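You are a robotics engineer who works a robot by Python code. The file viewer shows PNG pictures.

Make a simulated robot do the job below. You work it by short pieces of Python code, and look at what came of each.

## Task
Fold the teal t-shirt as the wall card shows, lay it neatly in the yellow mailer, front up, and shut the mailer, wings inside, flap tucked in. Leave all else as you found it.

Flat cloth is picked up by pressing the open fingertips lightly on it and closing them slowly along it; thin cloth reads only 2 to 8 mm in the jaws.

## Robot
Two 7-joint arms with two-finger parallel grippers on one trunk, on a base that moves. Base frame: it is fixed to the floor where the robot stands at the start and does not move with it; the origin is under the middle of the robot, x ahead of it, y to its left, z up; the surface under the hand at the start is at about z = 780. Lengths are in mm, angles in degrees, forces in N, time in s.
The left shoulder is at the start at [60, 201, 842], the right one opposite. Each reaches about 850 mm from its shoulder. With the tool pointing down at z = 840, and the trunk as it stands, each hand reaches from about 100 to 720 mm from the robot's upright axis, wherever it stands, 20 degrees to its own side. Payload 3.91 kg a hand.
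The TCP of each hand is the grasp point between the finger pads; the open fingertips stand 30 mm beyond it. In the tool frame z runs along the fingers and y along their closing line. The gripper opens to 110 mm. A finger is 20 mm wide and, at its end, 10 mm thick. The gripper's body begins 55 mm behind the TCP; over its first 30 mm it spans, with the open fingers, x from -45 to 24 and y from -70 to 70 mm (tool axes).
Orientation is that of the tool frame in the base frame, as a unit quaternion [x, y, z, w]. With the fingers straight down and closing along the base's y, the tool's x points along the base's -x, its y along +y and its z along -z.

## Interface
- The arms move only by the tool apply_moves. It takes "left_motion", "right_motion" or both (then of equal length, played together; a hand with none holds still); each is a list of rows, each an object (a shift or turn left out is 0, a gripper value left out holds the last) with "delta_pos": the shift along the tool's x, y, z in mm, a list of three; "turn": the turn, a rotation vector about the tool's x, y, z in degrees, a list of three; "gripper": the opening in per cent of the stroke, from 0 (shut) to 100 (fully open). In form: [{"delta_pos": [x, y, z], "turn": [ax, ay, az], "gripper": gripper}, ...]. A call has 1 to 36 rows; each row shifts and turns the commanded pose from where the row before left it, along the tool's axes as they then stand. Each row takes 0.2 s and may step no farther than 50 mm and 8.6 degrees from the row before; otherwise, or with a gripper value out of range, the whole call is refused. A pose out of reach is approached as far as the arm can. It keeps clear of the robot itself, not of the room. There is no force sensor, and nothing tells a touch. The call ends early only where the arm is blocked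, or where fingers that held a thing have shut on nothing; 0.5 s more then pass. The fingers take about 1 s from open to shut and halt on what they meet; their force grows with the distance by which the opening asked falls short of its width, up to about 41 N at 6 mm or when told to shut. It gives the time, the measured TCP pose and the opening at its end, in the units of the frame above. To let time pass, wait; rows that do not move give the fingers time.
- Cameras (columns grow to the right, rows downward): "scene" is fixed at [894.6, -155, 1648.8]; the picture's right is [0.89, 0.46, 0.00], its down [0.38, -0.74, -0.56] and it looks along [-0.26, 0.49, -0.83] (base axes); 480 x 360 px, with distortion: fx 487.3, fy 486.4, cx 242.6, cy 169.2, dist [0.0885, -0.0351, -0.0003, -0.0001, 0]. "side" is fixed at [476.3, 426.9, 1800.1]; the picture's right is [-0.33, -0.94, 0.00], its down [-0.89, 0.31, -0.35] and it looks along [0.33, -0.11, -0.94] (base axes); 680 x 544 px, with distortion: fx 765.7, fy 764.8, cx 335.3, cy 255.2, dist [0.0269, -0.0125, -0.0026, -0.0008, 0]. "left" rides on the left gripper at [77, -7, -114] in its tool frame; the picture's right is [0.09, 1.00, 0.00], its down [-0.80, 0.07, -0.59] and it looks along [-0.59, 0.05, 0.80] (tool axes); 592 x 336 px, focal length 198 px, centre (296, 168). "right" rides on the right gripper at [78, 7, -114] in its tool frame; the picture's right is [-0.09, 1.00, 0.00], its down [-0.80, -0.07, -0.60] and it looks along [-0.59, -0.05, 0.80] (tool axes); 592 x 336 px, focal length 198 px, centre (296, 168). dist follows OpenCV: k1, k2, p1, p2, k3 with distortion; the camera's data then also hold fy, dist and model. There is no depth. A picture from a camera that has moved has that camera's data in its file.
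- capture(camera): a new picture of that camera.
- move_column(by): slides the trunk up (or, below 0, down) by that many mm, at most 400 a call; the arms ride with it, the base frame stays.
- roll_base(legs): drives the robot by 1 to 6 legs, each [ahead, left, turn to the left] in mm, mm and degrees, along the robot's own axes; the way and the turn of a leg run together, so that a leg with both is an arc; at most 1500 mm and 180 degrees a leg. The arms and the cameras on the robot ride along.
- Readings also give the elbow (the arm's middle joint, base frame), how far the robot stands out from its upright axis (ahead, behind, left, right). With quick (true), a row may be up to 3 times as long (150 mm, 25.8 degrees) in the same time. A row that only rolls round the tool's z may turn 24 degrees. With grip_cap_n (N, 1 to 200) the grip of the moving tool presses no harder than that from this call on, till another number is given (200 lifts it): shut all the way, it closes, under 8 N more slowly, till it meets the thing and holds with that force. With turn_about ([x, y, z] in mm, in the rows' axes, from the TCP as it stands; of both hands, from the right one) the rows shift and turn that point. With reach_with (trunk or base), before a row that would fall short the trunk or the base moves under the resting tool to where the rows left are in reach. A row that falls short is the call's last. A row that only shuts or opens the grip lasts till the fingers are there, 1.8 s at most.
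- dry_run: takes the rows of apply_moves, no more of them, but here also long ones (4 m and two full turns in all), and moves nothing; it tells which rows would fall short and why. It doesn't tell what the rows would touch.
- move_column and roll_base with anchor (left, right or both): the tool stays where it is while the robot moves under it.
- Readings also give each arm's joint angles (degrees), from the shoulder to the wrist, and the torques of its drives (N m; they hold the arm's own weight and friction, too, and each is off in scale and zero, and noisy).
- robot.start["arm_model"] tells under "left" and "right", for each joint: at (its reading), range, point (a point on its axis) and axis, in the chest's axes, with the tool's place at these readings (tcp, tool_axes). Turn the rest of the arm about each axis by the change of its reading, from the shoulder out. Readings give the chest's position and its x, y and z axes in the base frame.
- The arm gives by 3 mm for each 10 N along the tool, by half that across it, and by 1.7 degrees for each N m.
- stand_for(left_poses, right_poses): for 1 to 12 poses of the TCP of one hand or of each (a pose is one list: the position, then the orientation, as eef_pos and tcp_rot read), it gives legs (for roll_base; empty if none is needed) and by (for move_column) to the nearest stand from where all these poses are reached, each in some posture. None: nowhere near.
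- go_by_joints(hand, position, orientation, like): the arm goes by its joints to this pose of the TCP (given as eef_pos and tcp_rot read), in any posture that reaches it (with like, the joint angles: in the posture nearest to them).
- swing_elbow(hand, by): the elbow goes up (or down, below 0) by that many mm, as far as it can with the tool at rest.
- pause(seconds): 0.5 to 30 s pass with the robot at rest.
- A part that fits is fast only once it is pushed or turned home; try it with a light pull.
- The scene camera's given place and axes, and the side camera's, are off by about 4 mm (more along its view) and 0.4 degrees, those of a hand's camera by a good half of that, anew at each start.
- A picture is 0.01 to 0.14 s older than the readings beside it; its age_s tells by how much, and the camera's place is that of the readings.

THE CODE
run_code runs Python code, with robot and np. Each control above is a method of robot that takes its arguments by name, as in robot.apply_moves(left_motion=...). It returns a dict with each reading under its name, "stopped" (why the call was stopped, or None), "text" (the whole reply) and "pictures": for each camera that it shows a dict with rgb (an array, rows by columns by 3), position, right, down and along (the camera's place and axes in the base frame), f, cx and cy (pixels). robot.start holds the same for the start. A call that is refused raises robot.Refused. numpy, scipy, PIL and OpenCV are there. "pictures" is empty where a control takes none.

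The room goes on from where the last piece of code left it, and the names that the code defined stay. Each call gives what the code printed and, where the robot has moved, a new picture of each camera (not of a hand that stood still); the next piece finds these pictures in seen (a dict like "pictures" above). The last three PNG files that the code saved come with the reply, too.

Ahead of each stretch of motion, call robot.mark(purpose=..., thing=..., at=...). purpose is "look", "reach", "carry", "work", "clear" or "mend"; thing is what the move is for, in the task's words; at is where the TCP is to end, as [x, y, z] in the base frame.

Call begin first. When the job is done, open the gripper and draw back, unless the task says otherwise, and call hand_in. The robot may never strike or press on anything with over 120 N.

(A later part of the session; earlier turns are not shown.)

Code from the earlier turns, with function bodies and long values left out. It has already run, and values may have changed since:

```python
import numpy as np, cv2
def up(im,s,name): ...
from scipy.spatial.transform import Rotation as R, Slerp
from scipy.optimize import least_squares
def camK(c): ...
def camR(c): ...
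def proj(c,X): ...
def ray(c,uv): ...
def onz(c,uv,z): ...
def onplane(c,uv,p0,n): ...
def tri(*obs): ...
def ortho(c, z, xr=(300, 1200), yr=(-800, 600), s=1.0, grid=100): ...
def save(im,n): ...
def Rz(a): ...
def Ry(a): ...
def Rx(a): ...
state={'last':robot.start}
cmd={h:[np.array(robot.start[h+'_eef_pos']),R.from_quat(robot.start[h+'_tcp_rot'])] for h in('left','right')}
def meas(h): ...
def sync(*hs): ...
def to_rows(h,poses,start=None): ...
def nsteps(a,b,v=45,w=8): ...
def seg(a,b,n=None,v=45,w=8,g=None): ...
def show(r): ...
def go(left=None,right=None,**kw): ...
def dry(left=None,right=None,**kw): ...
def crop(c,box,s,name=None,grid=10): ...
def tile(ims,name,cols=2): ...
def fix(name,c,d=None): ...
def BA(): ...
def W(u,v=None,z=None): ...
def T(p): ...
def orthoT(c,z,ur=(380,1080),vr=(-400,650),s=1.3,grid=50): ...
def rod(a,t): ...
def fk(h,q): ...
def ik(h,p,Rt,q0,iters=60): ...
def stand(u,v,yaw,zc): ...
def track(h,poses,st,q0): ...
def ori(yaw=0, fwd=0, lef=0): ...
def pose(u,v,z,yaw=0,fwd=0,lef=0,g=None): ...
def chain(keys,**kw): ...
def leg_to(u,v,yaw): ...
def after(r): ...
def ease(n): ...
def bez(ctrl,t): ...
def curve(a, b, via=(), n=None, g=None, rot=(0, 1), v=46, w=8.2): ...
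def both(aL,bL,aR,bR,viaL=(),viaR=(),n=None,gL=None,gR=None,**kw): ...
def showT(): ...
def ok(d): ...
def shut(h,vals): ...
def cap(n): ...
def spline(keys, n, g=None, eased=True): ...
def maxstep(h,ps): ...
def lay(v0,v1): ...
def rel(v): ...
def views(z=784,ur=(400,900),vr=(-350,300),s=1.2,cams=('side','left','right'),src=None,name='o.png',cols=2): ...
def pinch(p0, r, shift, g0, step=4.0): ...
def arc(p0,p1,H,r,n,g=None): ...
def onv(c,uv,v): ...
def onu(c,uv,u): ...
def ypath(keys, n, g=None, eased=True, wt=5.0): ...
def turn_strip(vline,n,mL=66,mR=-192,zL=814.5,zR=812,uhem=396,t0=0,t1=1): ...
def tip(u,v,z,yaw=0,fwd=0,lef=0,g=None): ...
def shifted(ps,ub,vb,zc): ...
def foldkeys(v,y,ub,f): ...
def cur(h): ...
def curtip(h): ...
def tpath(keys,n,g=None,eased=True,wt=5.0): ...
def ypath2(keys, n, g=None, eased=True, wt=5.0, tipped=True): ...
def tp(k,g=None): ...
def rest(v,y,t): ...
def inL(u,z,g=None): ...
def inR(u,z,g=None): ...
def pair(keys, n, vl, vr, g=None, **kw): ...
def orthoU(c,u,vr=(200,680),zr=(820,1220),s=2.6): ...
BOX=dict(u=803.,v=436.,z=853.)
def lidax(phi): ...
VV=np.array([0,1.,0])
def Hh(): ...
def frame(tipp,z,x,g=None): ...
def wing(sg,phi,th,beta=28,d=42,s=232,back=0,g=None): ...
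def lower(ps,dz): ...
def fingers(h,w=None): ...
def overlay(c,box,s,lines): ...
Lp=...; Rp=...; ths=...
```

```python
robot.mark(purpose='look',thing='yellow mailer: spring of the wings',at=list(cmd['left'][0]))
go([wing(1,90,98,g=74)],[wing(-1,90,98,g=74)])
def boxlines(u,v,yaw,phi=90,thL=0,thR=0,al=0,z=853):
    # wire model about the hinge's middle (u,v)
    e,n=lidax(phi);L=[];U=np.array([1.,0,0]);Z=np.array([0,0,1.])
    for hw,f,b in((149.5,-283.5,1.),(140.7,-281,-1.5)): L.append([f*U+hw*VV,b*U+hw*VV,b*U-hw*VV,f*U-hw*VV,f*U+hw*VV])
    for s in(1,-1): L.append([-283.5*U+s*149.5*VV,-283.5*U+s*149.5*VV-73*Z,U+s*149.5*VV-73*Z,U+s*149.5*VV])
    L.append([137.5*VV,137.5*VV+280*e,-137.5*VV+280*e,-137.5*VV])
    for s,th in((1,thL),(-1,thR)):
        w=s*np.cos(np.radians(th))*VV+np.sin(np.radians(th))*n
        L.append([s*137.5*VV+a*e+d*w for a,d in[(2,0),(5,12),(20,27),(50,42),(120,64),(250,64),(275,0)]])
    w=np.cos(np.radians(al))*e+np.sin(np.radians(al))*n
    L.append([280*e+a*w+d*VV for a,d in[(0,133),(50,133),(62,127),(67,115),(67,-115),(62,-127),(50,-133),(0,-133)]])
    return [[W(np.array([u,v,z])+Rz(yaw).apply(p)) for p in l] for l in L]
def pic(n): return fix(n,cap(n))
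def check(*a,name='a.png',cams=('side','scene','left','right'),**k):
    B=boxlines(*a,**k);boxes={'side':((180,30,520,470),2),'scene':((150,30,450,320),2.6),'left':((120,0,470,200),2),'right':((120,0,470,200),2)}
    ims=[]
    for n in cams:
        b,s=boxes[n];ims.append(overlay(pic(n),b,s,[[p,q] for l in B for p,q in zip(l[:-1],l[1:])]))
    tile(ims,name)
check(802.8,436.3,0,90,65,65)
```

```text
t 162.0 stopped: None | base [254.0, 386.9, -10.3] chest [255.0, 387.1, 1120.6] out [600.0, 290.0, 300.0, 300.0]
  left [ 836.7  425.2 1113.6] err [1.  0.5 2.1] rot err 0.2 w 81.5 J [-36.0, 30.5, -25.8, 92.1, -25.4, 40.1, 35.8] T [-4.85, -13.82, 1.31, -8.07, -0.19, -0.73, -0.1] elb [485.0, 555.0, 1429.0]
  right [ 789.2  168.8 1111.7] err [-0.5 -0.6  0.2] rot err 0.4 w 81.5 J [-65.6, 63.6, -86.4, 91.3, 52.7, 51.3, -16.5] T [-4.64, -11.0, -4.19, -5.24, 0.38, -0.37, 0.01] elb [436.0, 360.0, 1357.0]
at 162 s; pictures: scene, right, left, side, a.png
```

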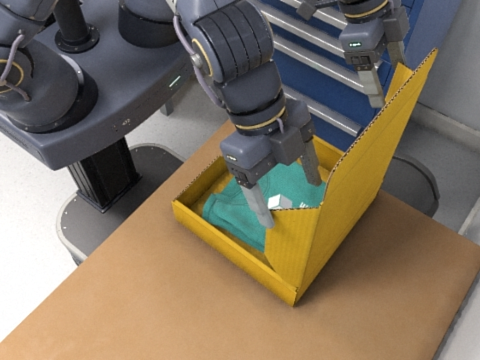

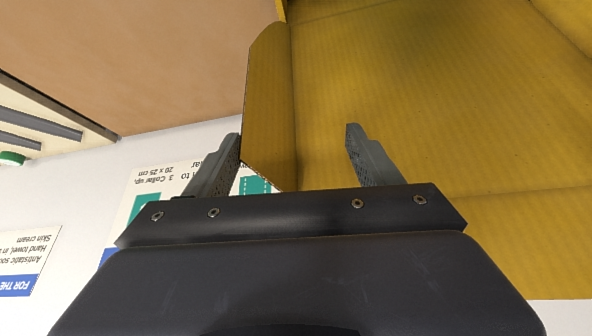

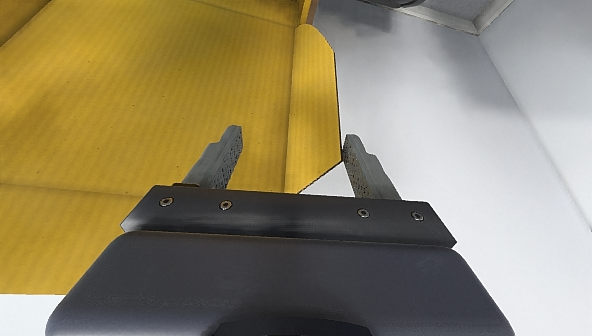

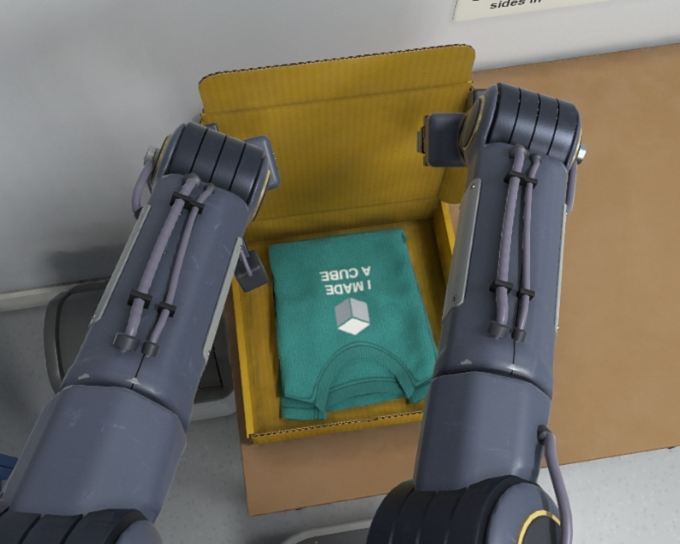

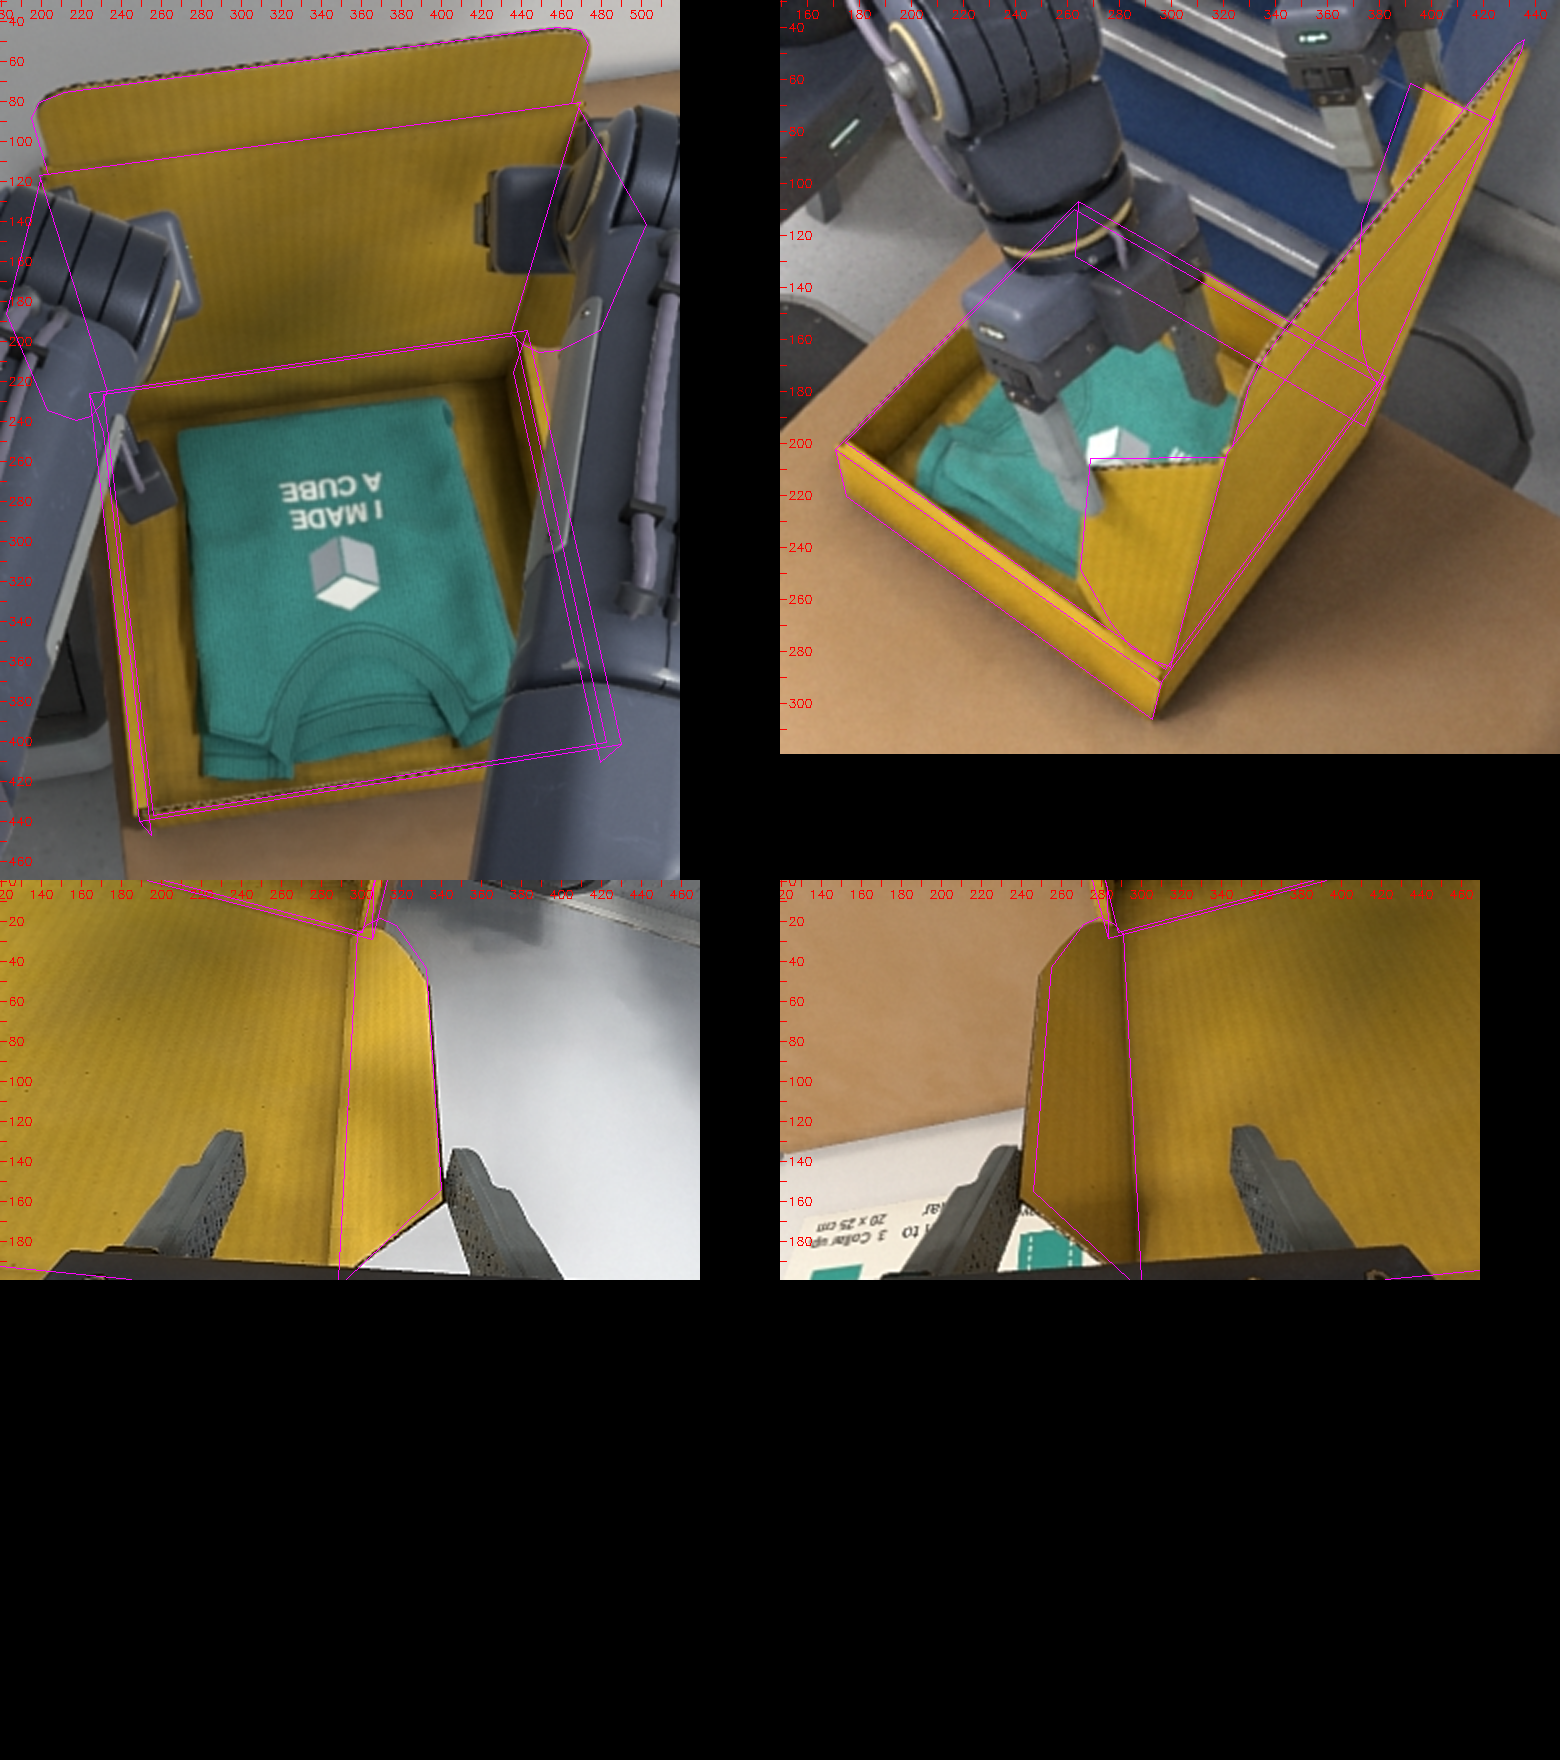

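```python
BOX.update(u=804.3,v=434.5,yaw=-0.85)
def B2T(p,vec=False): return Rz(BOX['yaw']).apply(p)+(0 if vec else Hh())
def bframe(tipp,z,x,g=None): return frame(B2T(tipp),B2T(z,True),B2T(x,True),g)
def flap(sg,phi,al,beta=30,a=22,dv=-34,back=0,g=None):
    e,n=lidax(phi);t=np.radians(al);b=np.radians(beta)
    w=np.cos(t)*e+np.sin(t)*n;z=-np.cos(b)*w-np.sin(b)*sg*VV;x=np.cos(b)*sg*VV-np.sin(b)*w
    return bframe(280*e+a*w+sg*dv*VV-back*z,z,x,g)
def wpush(sg,phi,th,s=222,d=46,out=0,tilt=30,g=0,up=0):
    # shut fingers; the inner edge of their tips rests on the wing's outer face
    e,n=lidax(phi);t=np.radians(th);b=np.radians(tilt)
    w=sg*np.cos(t)*VV+np.sin(t)*n;no=sg*np.sin(t)*VV-np.cos(t)*n
    Z=np.array([0,0,1.]);z=-np.cos(b)*Z-np.sin(b)*sg*VV;x=np.cos(b)*sg*VV-np.sin(b)*Z
    c=s*e+sg*137.5*VV+d*w+1.5*no+10*x+sg*VV*(out+8*abs(no[0])/max(abs(no[1]),.3))+up*Z
    return bframe(c,z,x,g)
old=dict(BOX);BOX.update(u=802.8,v=436.3)
o1L=wing(1,90,88,back=25);o2L=wing(1,90,80,back=70);o1R=wing(-1,90,88,back=25);o2R=wing(-1,90,80,back=70)
BOX.update(old)
pre=flap(1,90,0,back=72)
midL=(W(742,510,1255),Slerp([0,1],R.concatenate([o2L[1],pre[1]]))(.65))
Lp=spline([cmd['left'],o1L,o2L,midL,pre],22,g=74)
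for i in range(8,22): Lp[i]=Lp[i][:2]+(40,)
stR=wpush(-1,90,55,out=45)
midR=(W(715,205,1165),Slerp([0,1],R.concatenate([o2R[1],stR[1]]))(.55))
Rp=spline([cmd['right'],o1R,o2R,midR,stR],22,g=74)
for i in range(10,22): Rp[i]=Rp[i][:2]+(0,)
print(maxstep('left',Lp),maxstep('right',Rp))
def tipT(p): return T(p[0]+p[1].apply([0,0,30]))
for l,r_ in zip(Lp,Rp): print(tipT(l),tipT(r_))
dry(Lp+[flap(1,90,a) for a in(0,20,40,60,80,90,100,110,120,125)],Rp)
```

```text
(np.float64(19.4), np.float64(6.3)) (np.float64(20.0), np.float64(6.2))
[ 758.6  569.8 1089.5] [ 758.8  302.9 1089.2]
[ 755.1  572.1 1096. ] [ 755.5  300.7 1095.2]
[ 750.4  574.9 1104.6] [ 751.2  298.1 1103.1]
[ 743.6  579.  1116.5] [ 745.4  294.9 1114.6]
[ 734.2  584.4 1132.4] [ 737.2  291.2 1132.2]
[ 729.1  586.8 1147.1] [ 730.1  287.1 1145.9]
[ 729.3  583.7 1159.4] [ 727.4  281.9 1146.7]
[ 730.2  577.5 1172.4] [ 725.7  273.4 1146.4]
[ 731.9  568.5 1185.4] [ 724.7  262.3 1145.7]
[ 734.1  557.1 1197.7] [ 724.1  249.7 1144.6]
[ 736.9  544.2 1208.8] [ 723.9  237.3 1143.3]
[ 740.   530.5 1217.9] [ 723.9  226.5 1141.6]
[ 743.3  516.9 1224.5] [ 723.7  218.9 1139.7]
[ 746.6  504.2 1228.2] [ 723.8  215.1 1137.2]
[ 750.1  493.  1228.9] [ 726.2  212.4 1131.6]
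[ 756.1  482.6 1228.7] [ 730.5  210.5 1123.5]
[ 764.2  472.7 1228.1] [ 736.2  209.2 1114. ]
[ 773.3  463.6 1226.9] [ 742.4  208.7 1103.8]
[ 782.5  455.2 1225. ] [ 748.8  208.7 1093.8]
[ 791.   447.8 1222.6] [ 754.7  209.2 1084.5]
[ 798.4  441.5 1219.9] [ 759.9  209.9 1076.5]
[ 804.3  436.5 1217.4] [ 764.2  210.7 1070. ]
every row is in reach
at 162 s; pictures: scene, side
```

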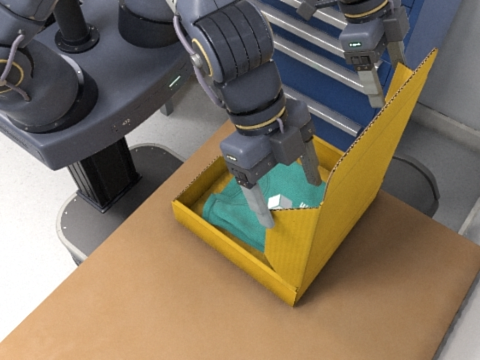

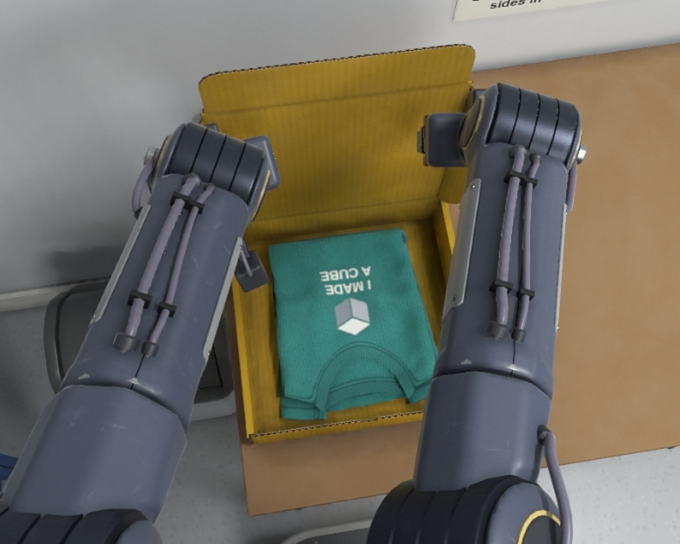

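```python
robot.mark(purpose='reach',thing='yellow mailer: flap',at=list(flap(1,90,0)[0]))
go(Lp,Rp);showT()
check(BOX['u'],BOX['v'],BOX['yaw'],90,50,50)
```

```text
t 167.7 stopped: None | base [254.0, 386.9, -10.3] chest [255.7, 386.1, 1121.1] out [680.0, 290.0, 290.0, 390.0]
  left [ 872.8  302.2 1244.9] err [1.  0.3 1.6] rot err 0.3 w 44.2 J [-15.7, 57.9, 8.1, 17.2, 2.4, 101.8, -70.4] T [-7.49, -23.83, 2.47, -6.91, 0.59, -0.41, -0.12] elb [617.0, 514.0, 1317.0]
  right [ 786.8   57.  1096.5] err [ 0.3 -0.3  0.5] rot err 0.2 w 30.2 J [-16.2, 48.5, -50.3, 61.9, 44.4, 87.8, -116.7] T [-6.21, -13.96, -0.64, -6.47, 0.78, 0.38, 0.08] elb [513.0, 125.0, 1356.0]
   left table axes [ 805.5  452.  1244.9] tip [ 805.4  437.1 1218.9]
   right table axes [ 764.3  195.4 1096.5] tip [ 764.5  210.4 1070.5]
at 169 s; pictures: scene, right, left, side, a.png
```

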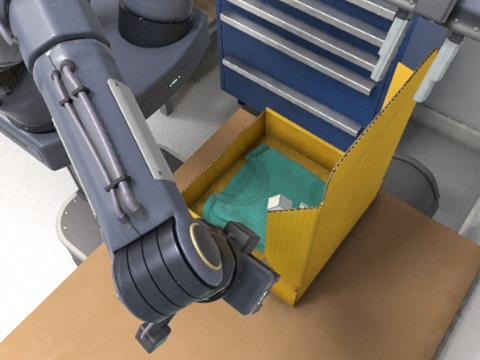

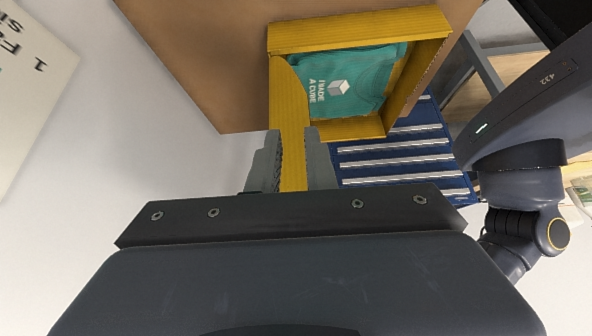

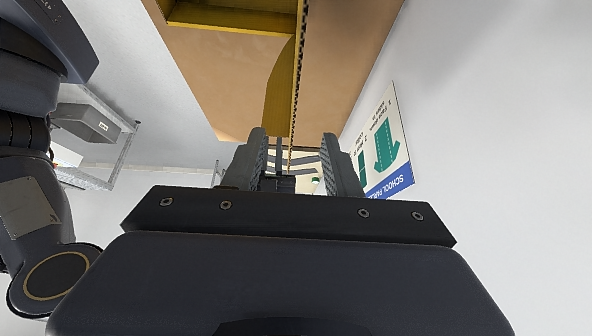

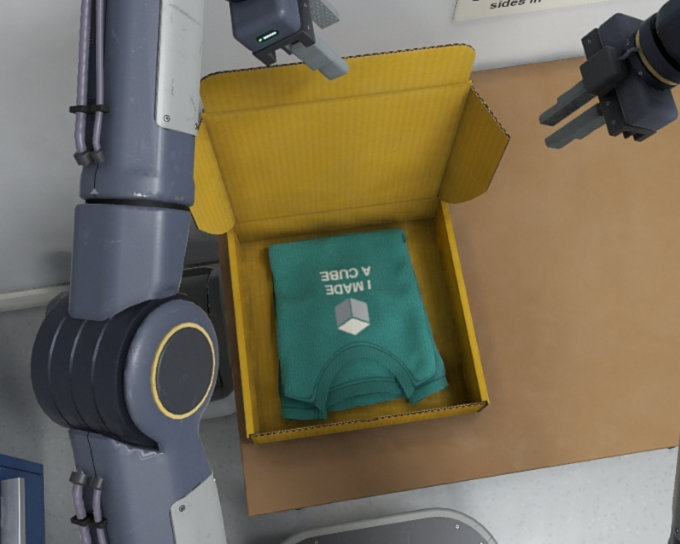

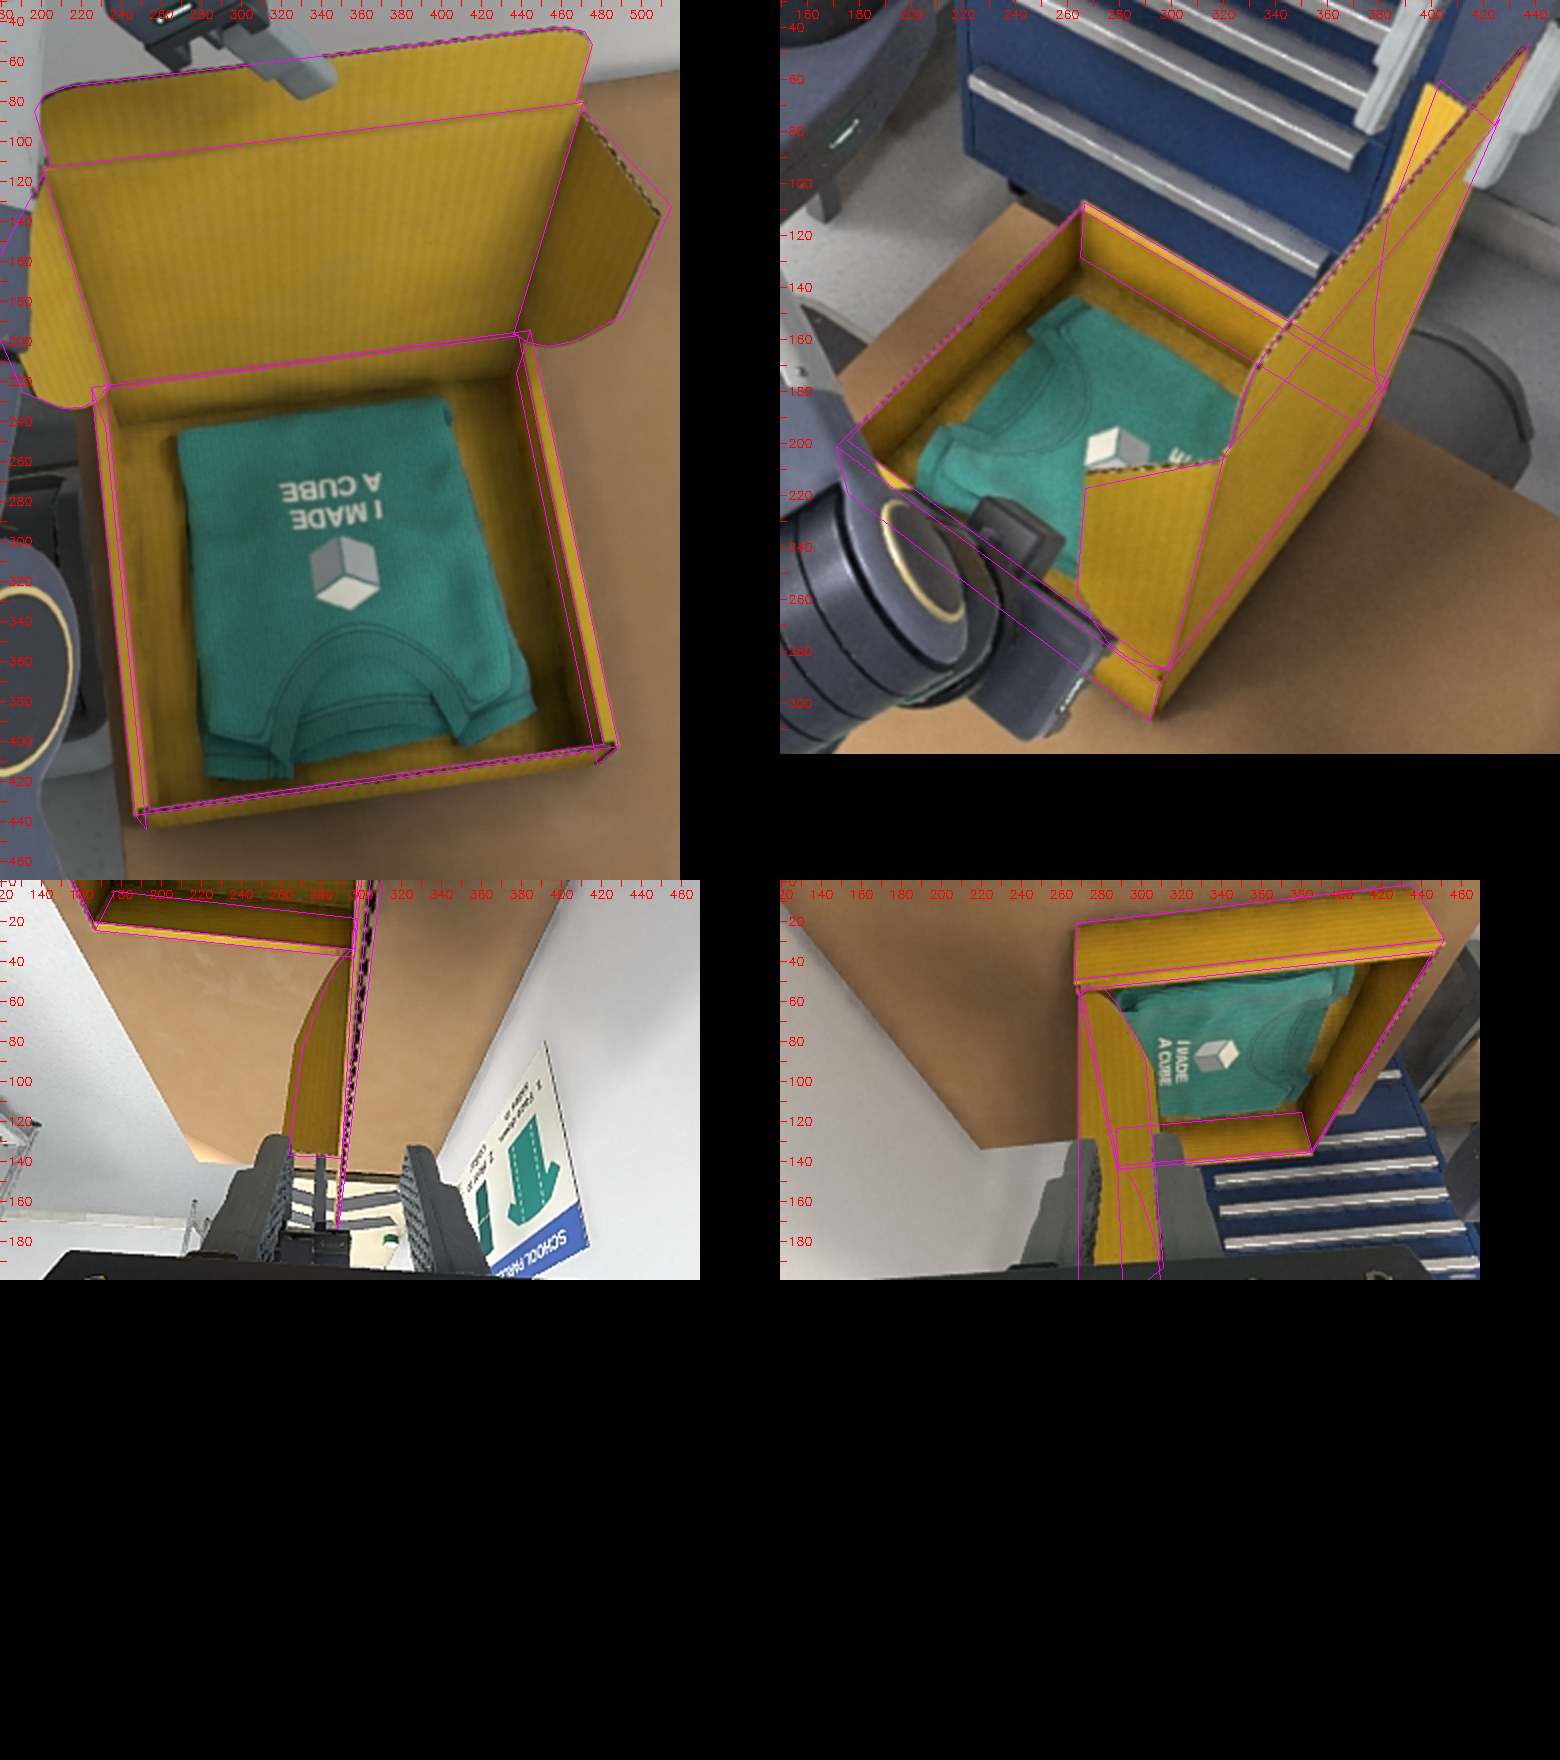

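```python
Lp=curve(cmd['left'],flap(1,90,0),n=5,g=26)+[flap(1,90,0,g=0)]
go(Lp,None,grip_cap_n=18);showT()
robot.mark(purpose='work',thing='yellow mailer: crease the flap',at=list(flap(1,90,120)[0]))
Lp=[flap(1,90,a) for a in 120*ease(22)];print(maxstep('left',Lp))
if state['last']['left_gripper_width']>1.5 and ok(dry(Lp)):
    go(Lp);showT();check(BOX['u'],BOX['v'],BOX['yaw'],90,57,57,120)
```

```text
t 172.9 stopped: None | base [254.0, 386.9, -10.3] chest [255.6, 386.2, 1121.9] out [680.0, 290.0, 290.0, 400.0]
  left [ 865.1  267.9 1182.6] err [0.2 1.3 1.6] rot err 0.3 w 2.5 J [-15.4, 55.3, 8.5, 35.6, 2.5, 85.9, -71.0] T [-7.5, -21.4, 3.22, -7.06, 0.54, -0.4, -0.08] elb [611.0, 523.0, 1328.0]
  right [ 786.9   56.4 1096.3] err [ 0.4 -0.9  0.3] rot err 0.1 w 0.0 J [-16.6, 49.0, -51.6, 61.9, 45.5, 88.2, -117.3] T [-6.45, -14.41, -0.82, -6.61, 0.77, 0.3, -0.01] elb [515.0, 127.0, 1355.0]
   left table axes [ 804.   416.9 1182.6] tip [ 803.9  401.8 1156.7]
   right table axes [ 764.5  194.9 1096.3] tip [ 764.7  209.9 1070.3]
(np.float64(5.8), np.float64(6.9))
every row is in reach
t 178.4 stopped: None | base [254.0, 386.9, -10.3] chest [255.6, 386.0, 1121.7] out [640.0, 290.0, 290.0, 400.0]
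  left [ 826.   275.4 1111.3] err [1.9 0.9 2.3] rot err 0.7 w 2.5 J [-16.1, 59.3, -7.5, 105.5, -24.9, -92.0, -110.4] T [-6.69, -20.92, 3.28, -4.9, -0.19, -2.32, -0.15] elb [619.0, 508.0, 1312.0]
  right [ 786.9   56.2 1096.3] err [ 0.4 -1.1  0.3] rot err 0.1 w 0.0 J [-16.6, 49.0, -51.6, 61.8, 45.5, 88.2, -117.3] T [-6.34, -14.73, -0.69, -6.66, 0.68, 0.28, -0.02] elb [515.0, 127.0, 1355.0]
   left table axes [ 764.2  417.3 1111.3] tip [ 786.7  402.1 1124. ]
   right table axes [ 764.5  194.7 1096.3] tip [ 764.7  209.7 1070.3]
at 178 s; pictures: scene, right, left, side, a.png
```

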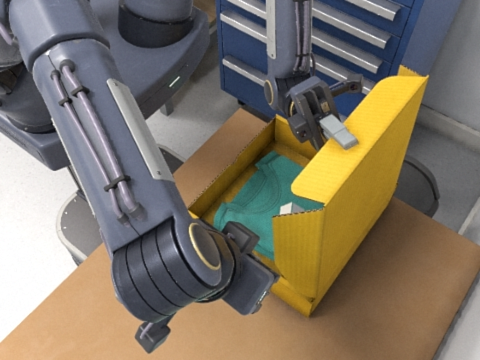

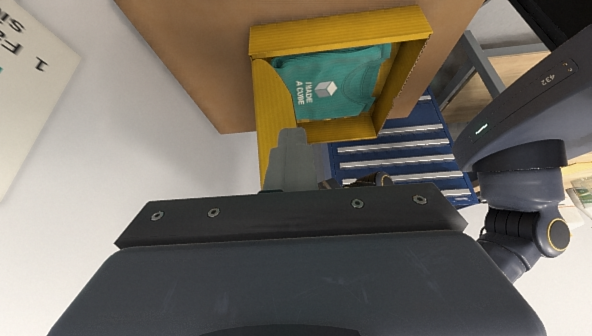

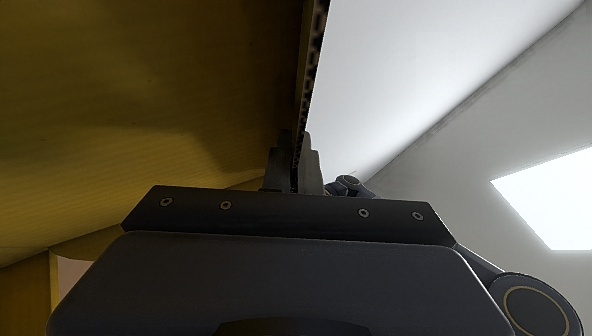

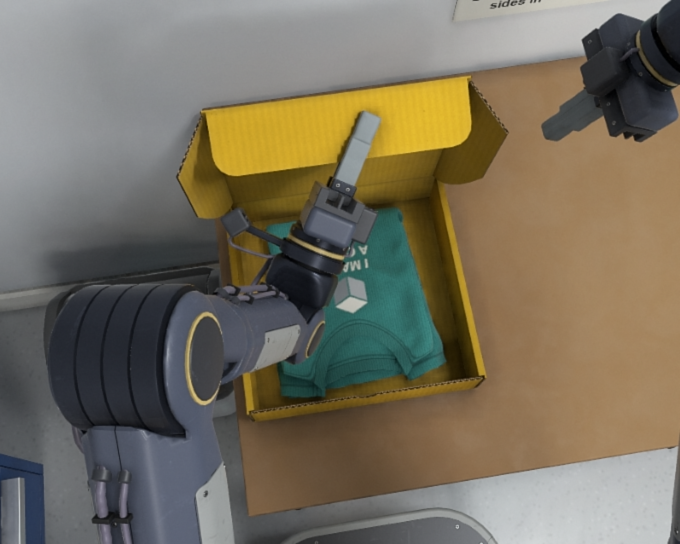

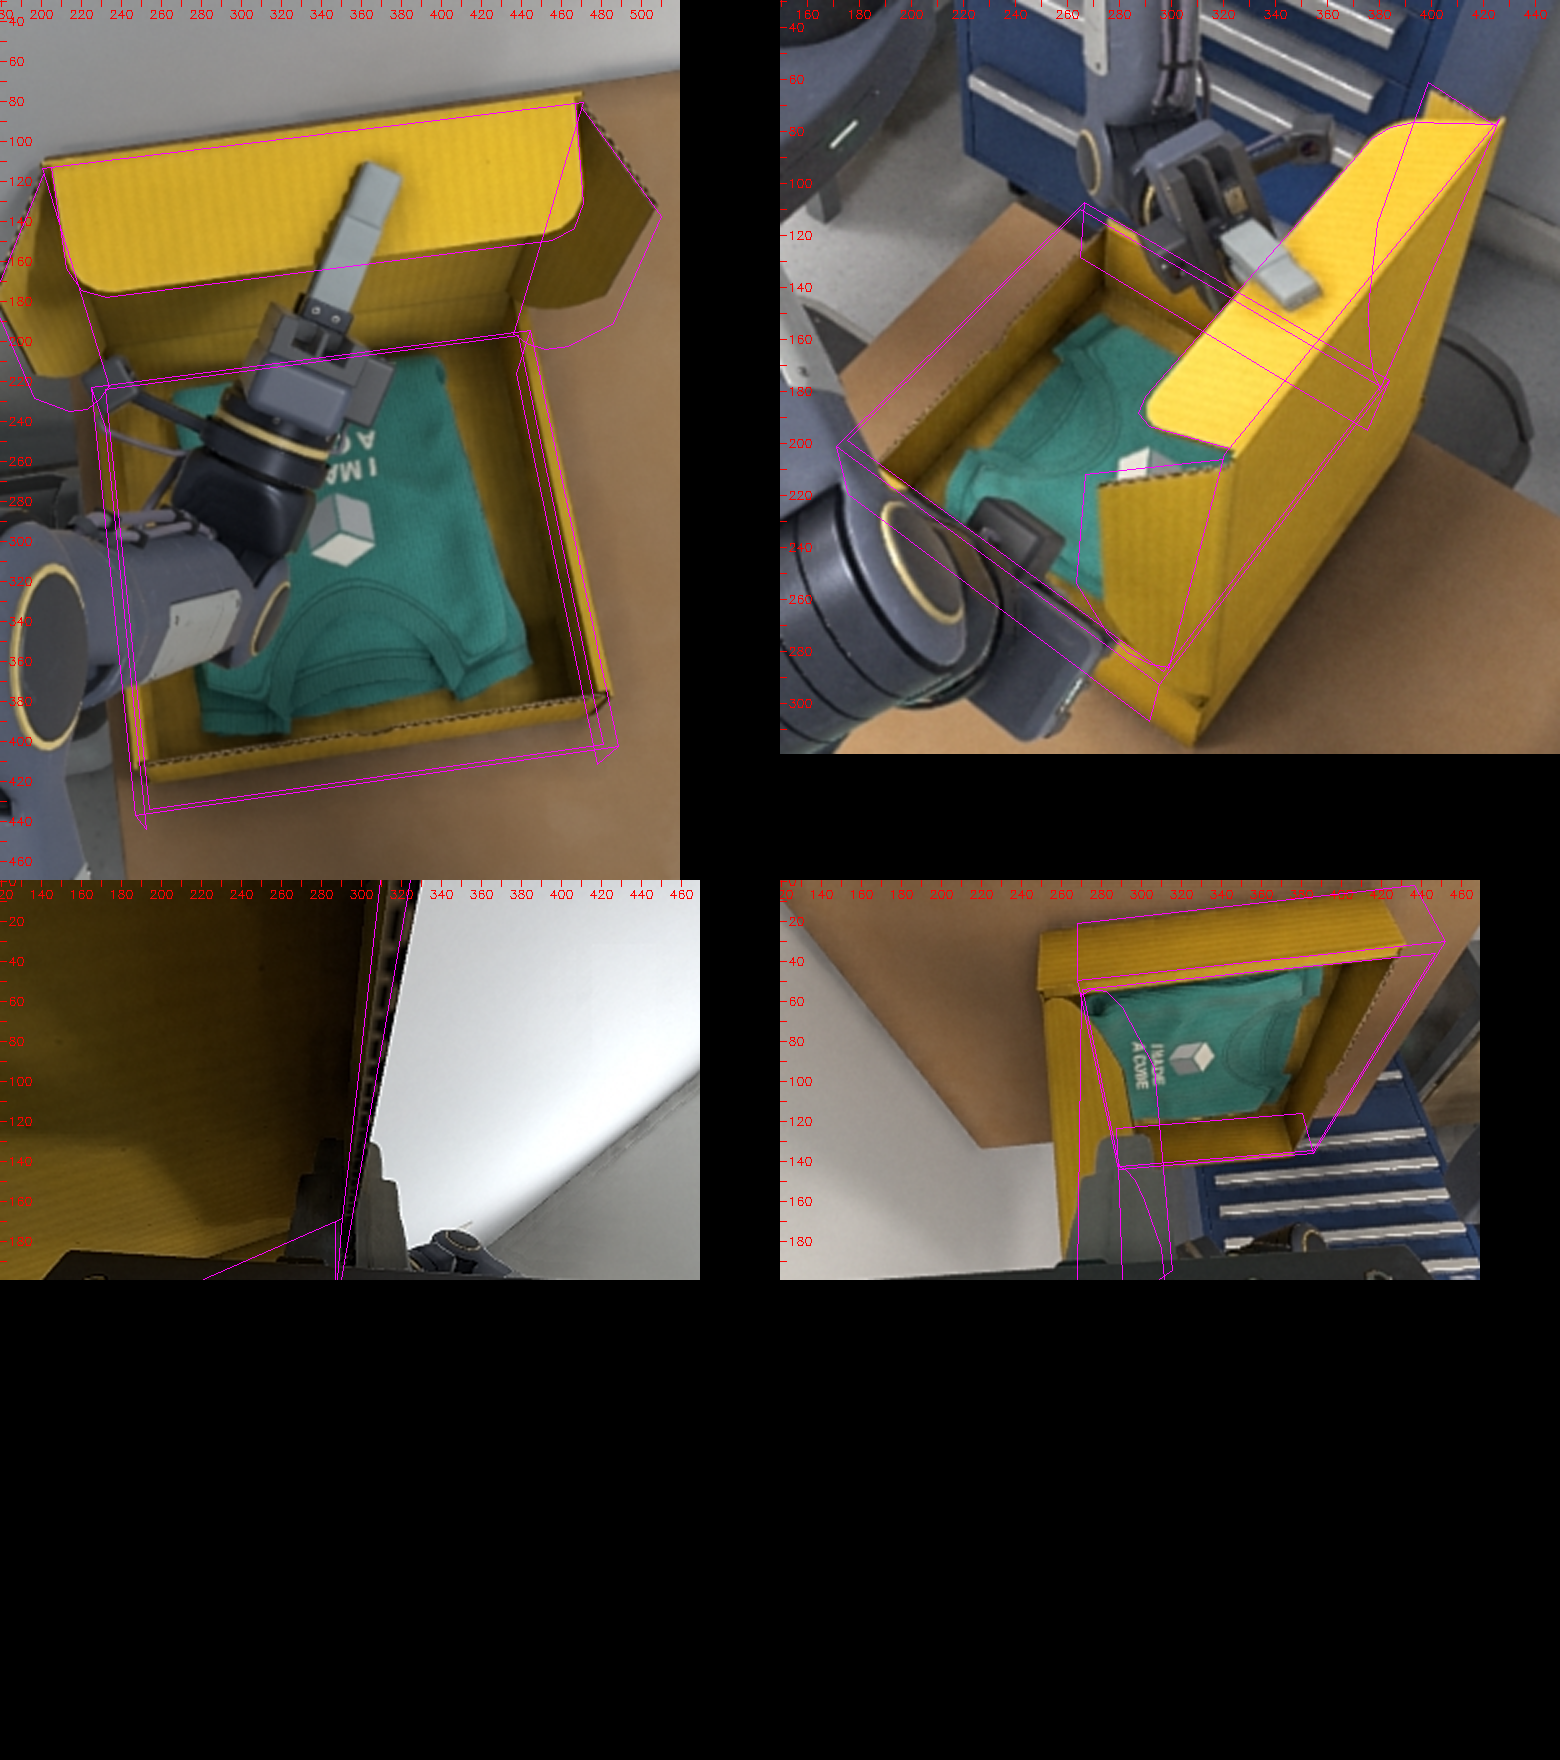

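```python
def boxpt(name,u,v,yaw,phi=90,z=853):
    e,n=lidax(phi);U=np.array([1.,0,0]);Z=np.array([0,0,1.])
    p={'FL':-283.5*U+149.5*VV,'FR':-283.5*U-149.5*VV,'RR':U-149.5*VV,'RL':U+149.5*VV,'RRb':U-149.5*VV-73*Z,'FRb':-283.5*U-149.5*VV-73*Z,'CL':281*e+136.5*VV,'CR':281*e-136.5*VV}[name]
    return W(np.array([u,v,z])+Rz(yaw).apply(p))
def fitbox(obs,phi0=60):
    def f(x): return np.r_[np.concatenate([proj(c,boxpt(n,*x))-uv for c,n,uv in obs]),(x[3]-phi0)*.01]
    s=least_squares(f,[BOX['u'],BOX['v'],BOX['yaw'],phi0]);print('u %.1f v %.1f yaw %.2f phi %.1f'%tuple(s.x),'res',np.round(s.fun,1));return s.x
sd=pic('side');sc=pic('scene')
tile([crop(sd,(225,390,285,440),8),crop(sd,(450,355,510,405),8),crop(sd,(180,90,240,140),8),crop(sd,(440,55,500,105),8),crop(sc,(285,280,345,330),8),crop(sc,(295,180,355,230),8)],'a.png',3)
```

```text
at 178 s; pictures: a.png
```

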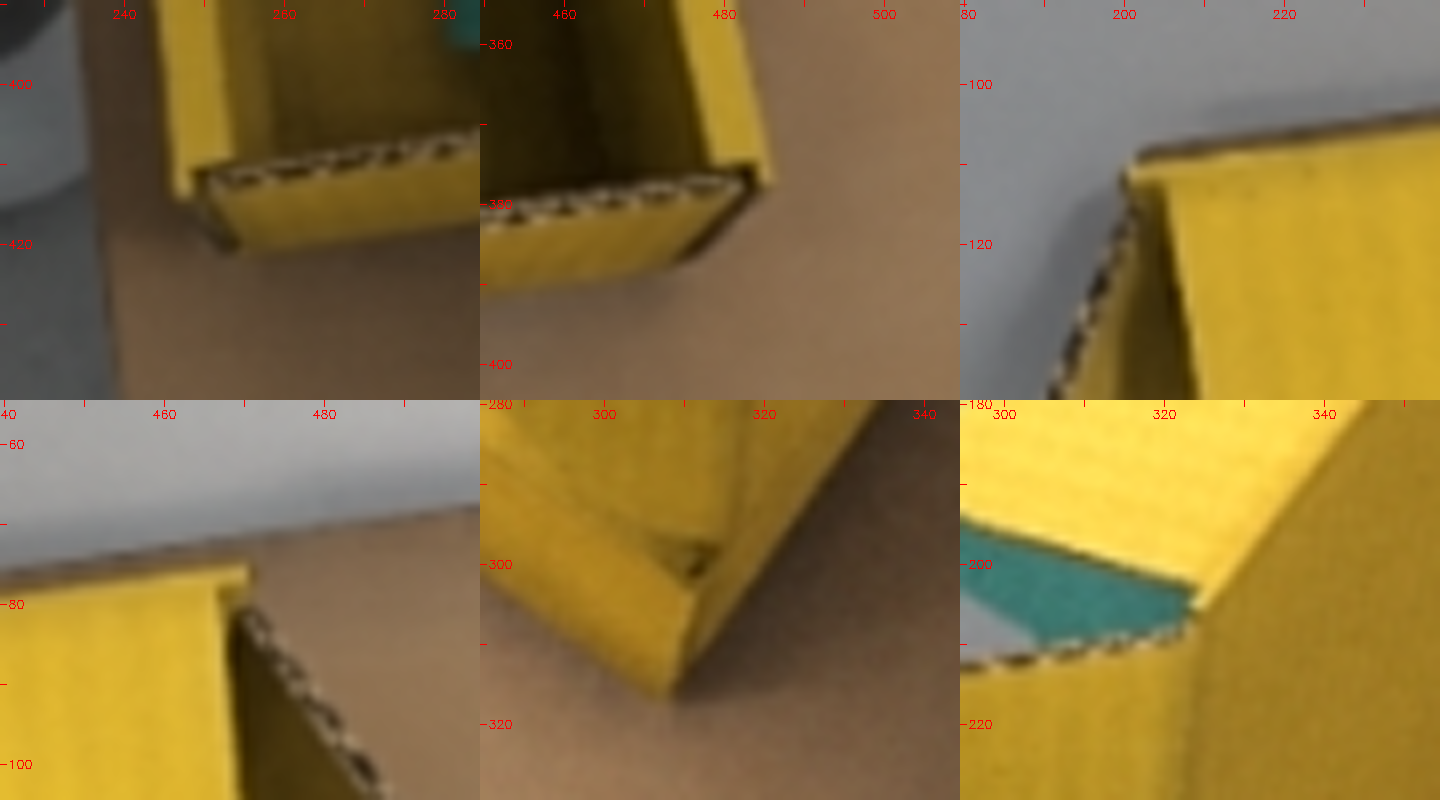

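```python
x=fitbox([(sd,'FL',(246.3,414)),(sd,'FR',(486,377.3)),(sd,'CL',(200.7,111)),(sd,'CR',(470.3,77)),(sc,'RRb',(308.7,316.7)),(sc,'CR',(324.5,205.5))])
Lp=[flap(1,90,a) for a in 120-50*ease(9)]+[flap(1,90,69,g=16),flap(1,90,68,back=6,g=28)]
o1=flap(1,90,68,back=45);o2=flap(1,90,66,back=85)
BOX.update(u=x[0],v=x[1],yaw=x[2])
stL=wpush(1,85,57,out=42)
sl=Slerp([0,1],R.concatenate([o2[1],stL[1]]))
def at_tip(p,r): return (W(p)-r.apply([0,0,30]),r)
L2=spline([Lp[-1],o1,o2,at_tip((700,560,1150),sl(.45)),at_tip((722,655,1105),sl(.85)),stL],20,g=28)
for i in range(7,20): L2[i]=L2[i][:2]+(0,)
for l in L2: print(tipT(l))
print(maxstep('left',Lp+L2))
if ok(dry(Lp+L2)):
    go(Lp)
    robot.mark(purpose='reach',thing='yellow mailer: left wing',at=list(stL[0]))
    go(L2);showT();check(BOX['u'],BOX['v'],BOX['yaw'],87,57,57,60)
```

```text
u 834.4 v 434.7 yaw -0.26 phi 84.6 res [ 0.3 -0.3 -0.9 -0.2  0.4  0.8 -1.2 -0.2 -2.1  1.   0.2  0.6  0.2]
[ 768.9  410.  1146.7]
[ 756.8  417.8 1151.7]
[ 742.2  426.9 1158.5]
[ 723.4  436.6 1168.9]
[ 715.6  450.8 1171.1]
[ 712.1  468.9 1168.4]
[ 708.6  489.4 1164.9]
[ 705.5  511.3 1160.8]
[ 702.8  533.6 1156.1]
[ 700.5  555.1 1151.2]
[ 699.3  576.8 1145.5]
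[ 700.5  601.4 1137.7]
[ 704.2  624.6 1128.4]
[ 710.1  642.8 1118.6]
[ 718.1  653.3 1108.9]
[ 728.4  656.2 1099.7]
[ 741.4  657.9 1090.1]
[ 755.1  658.2 1080.8]
[ 767.8  657.  1072.5]
[ 778.4  654.6 1065.9]
(np.float64(25.6), np.float64(7.1))
every row is in reach
t 182.0 stopped: None | base [254.0, 386.9, -10.3] chest [255.2, 386.2, 1121.7] out [640.0, 290.0, 310.0, 400.0]
  left [ 818.6  279.6 1153.9] err [1.5 0.6 1. ] rot err 0.3 w 30.5 J [-21.2, 29.7, -1.1, 109.2, -11.9, -20.8, -88.7] T [-5.32, -15.24, 3.67, -6.84, -0.01, -1.74, -0.13] elb [509.0, 590.0, 1418.0]
  right [ 786.9   56.4 1096.2] err [ 0.4 -0.9  0.2] rot err 0.1 w 0.0 J [-16.6, 49.1, -51.6, 61.8, 45.5, 88.2, -117.3] T [-6.78, -14.9, -0.74, -6.48, 0.67, 0.33, -0.02] elb [515.0, 127.0, 1355.0]
t 186.6 stopped: None | base [254.0, 386.9, -10.3] chest [255.8, 386.9, 1122.0] out [650.0, 290.0, 480.0, 390.0]
  left [ 885.6  522.9 1093.6] err [0.8 1.7 1.8] rot err 0.2 w 0.0 J [30.4, 51.2, 49.7, 55.7, -26.8, 84.8, -82.2] T [-6.86, -23.94, 6.98, -4.54, 0.61, -0.36, -0.11] elb [606.0, 729.0, 1276.0]
  right [ 786.9   57.2 1096.5] err [ 0.4 -0.1  0.5] rot err 0.2 w 0.0 J [-16.6, 49.0, -51.6, 62.0, 45.5, 88.1, -117.4] T [-6.61, -15.25, -0.9, -6.06, 0.74, 0.3, -0.06] elb [515.0, 127.0, 1356.0]
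   left table axes [ 779.   671.5 1093.6] tip [ 779.   656.5 1067.6]
   right table axes [ 764.3  195.6 1096.5] tip [ 764.6  210.6 1070.5]
at 187 s; pictures: scene, left, side, a.png
```

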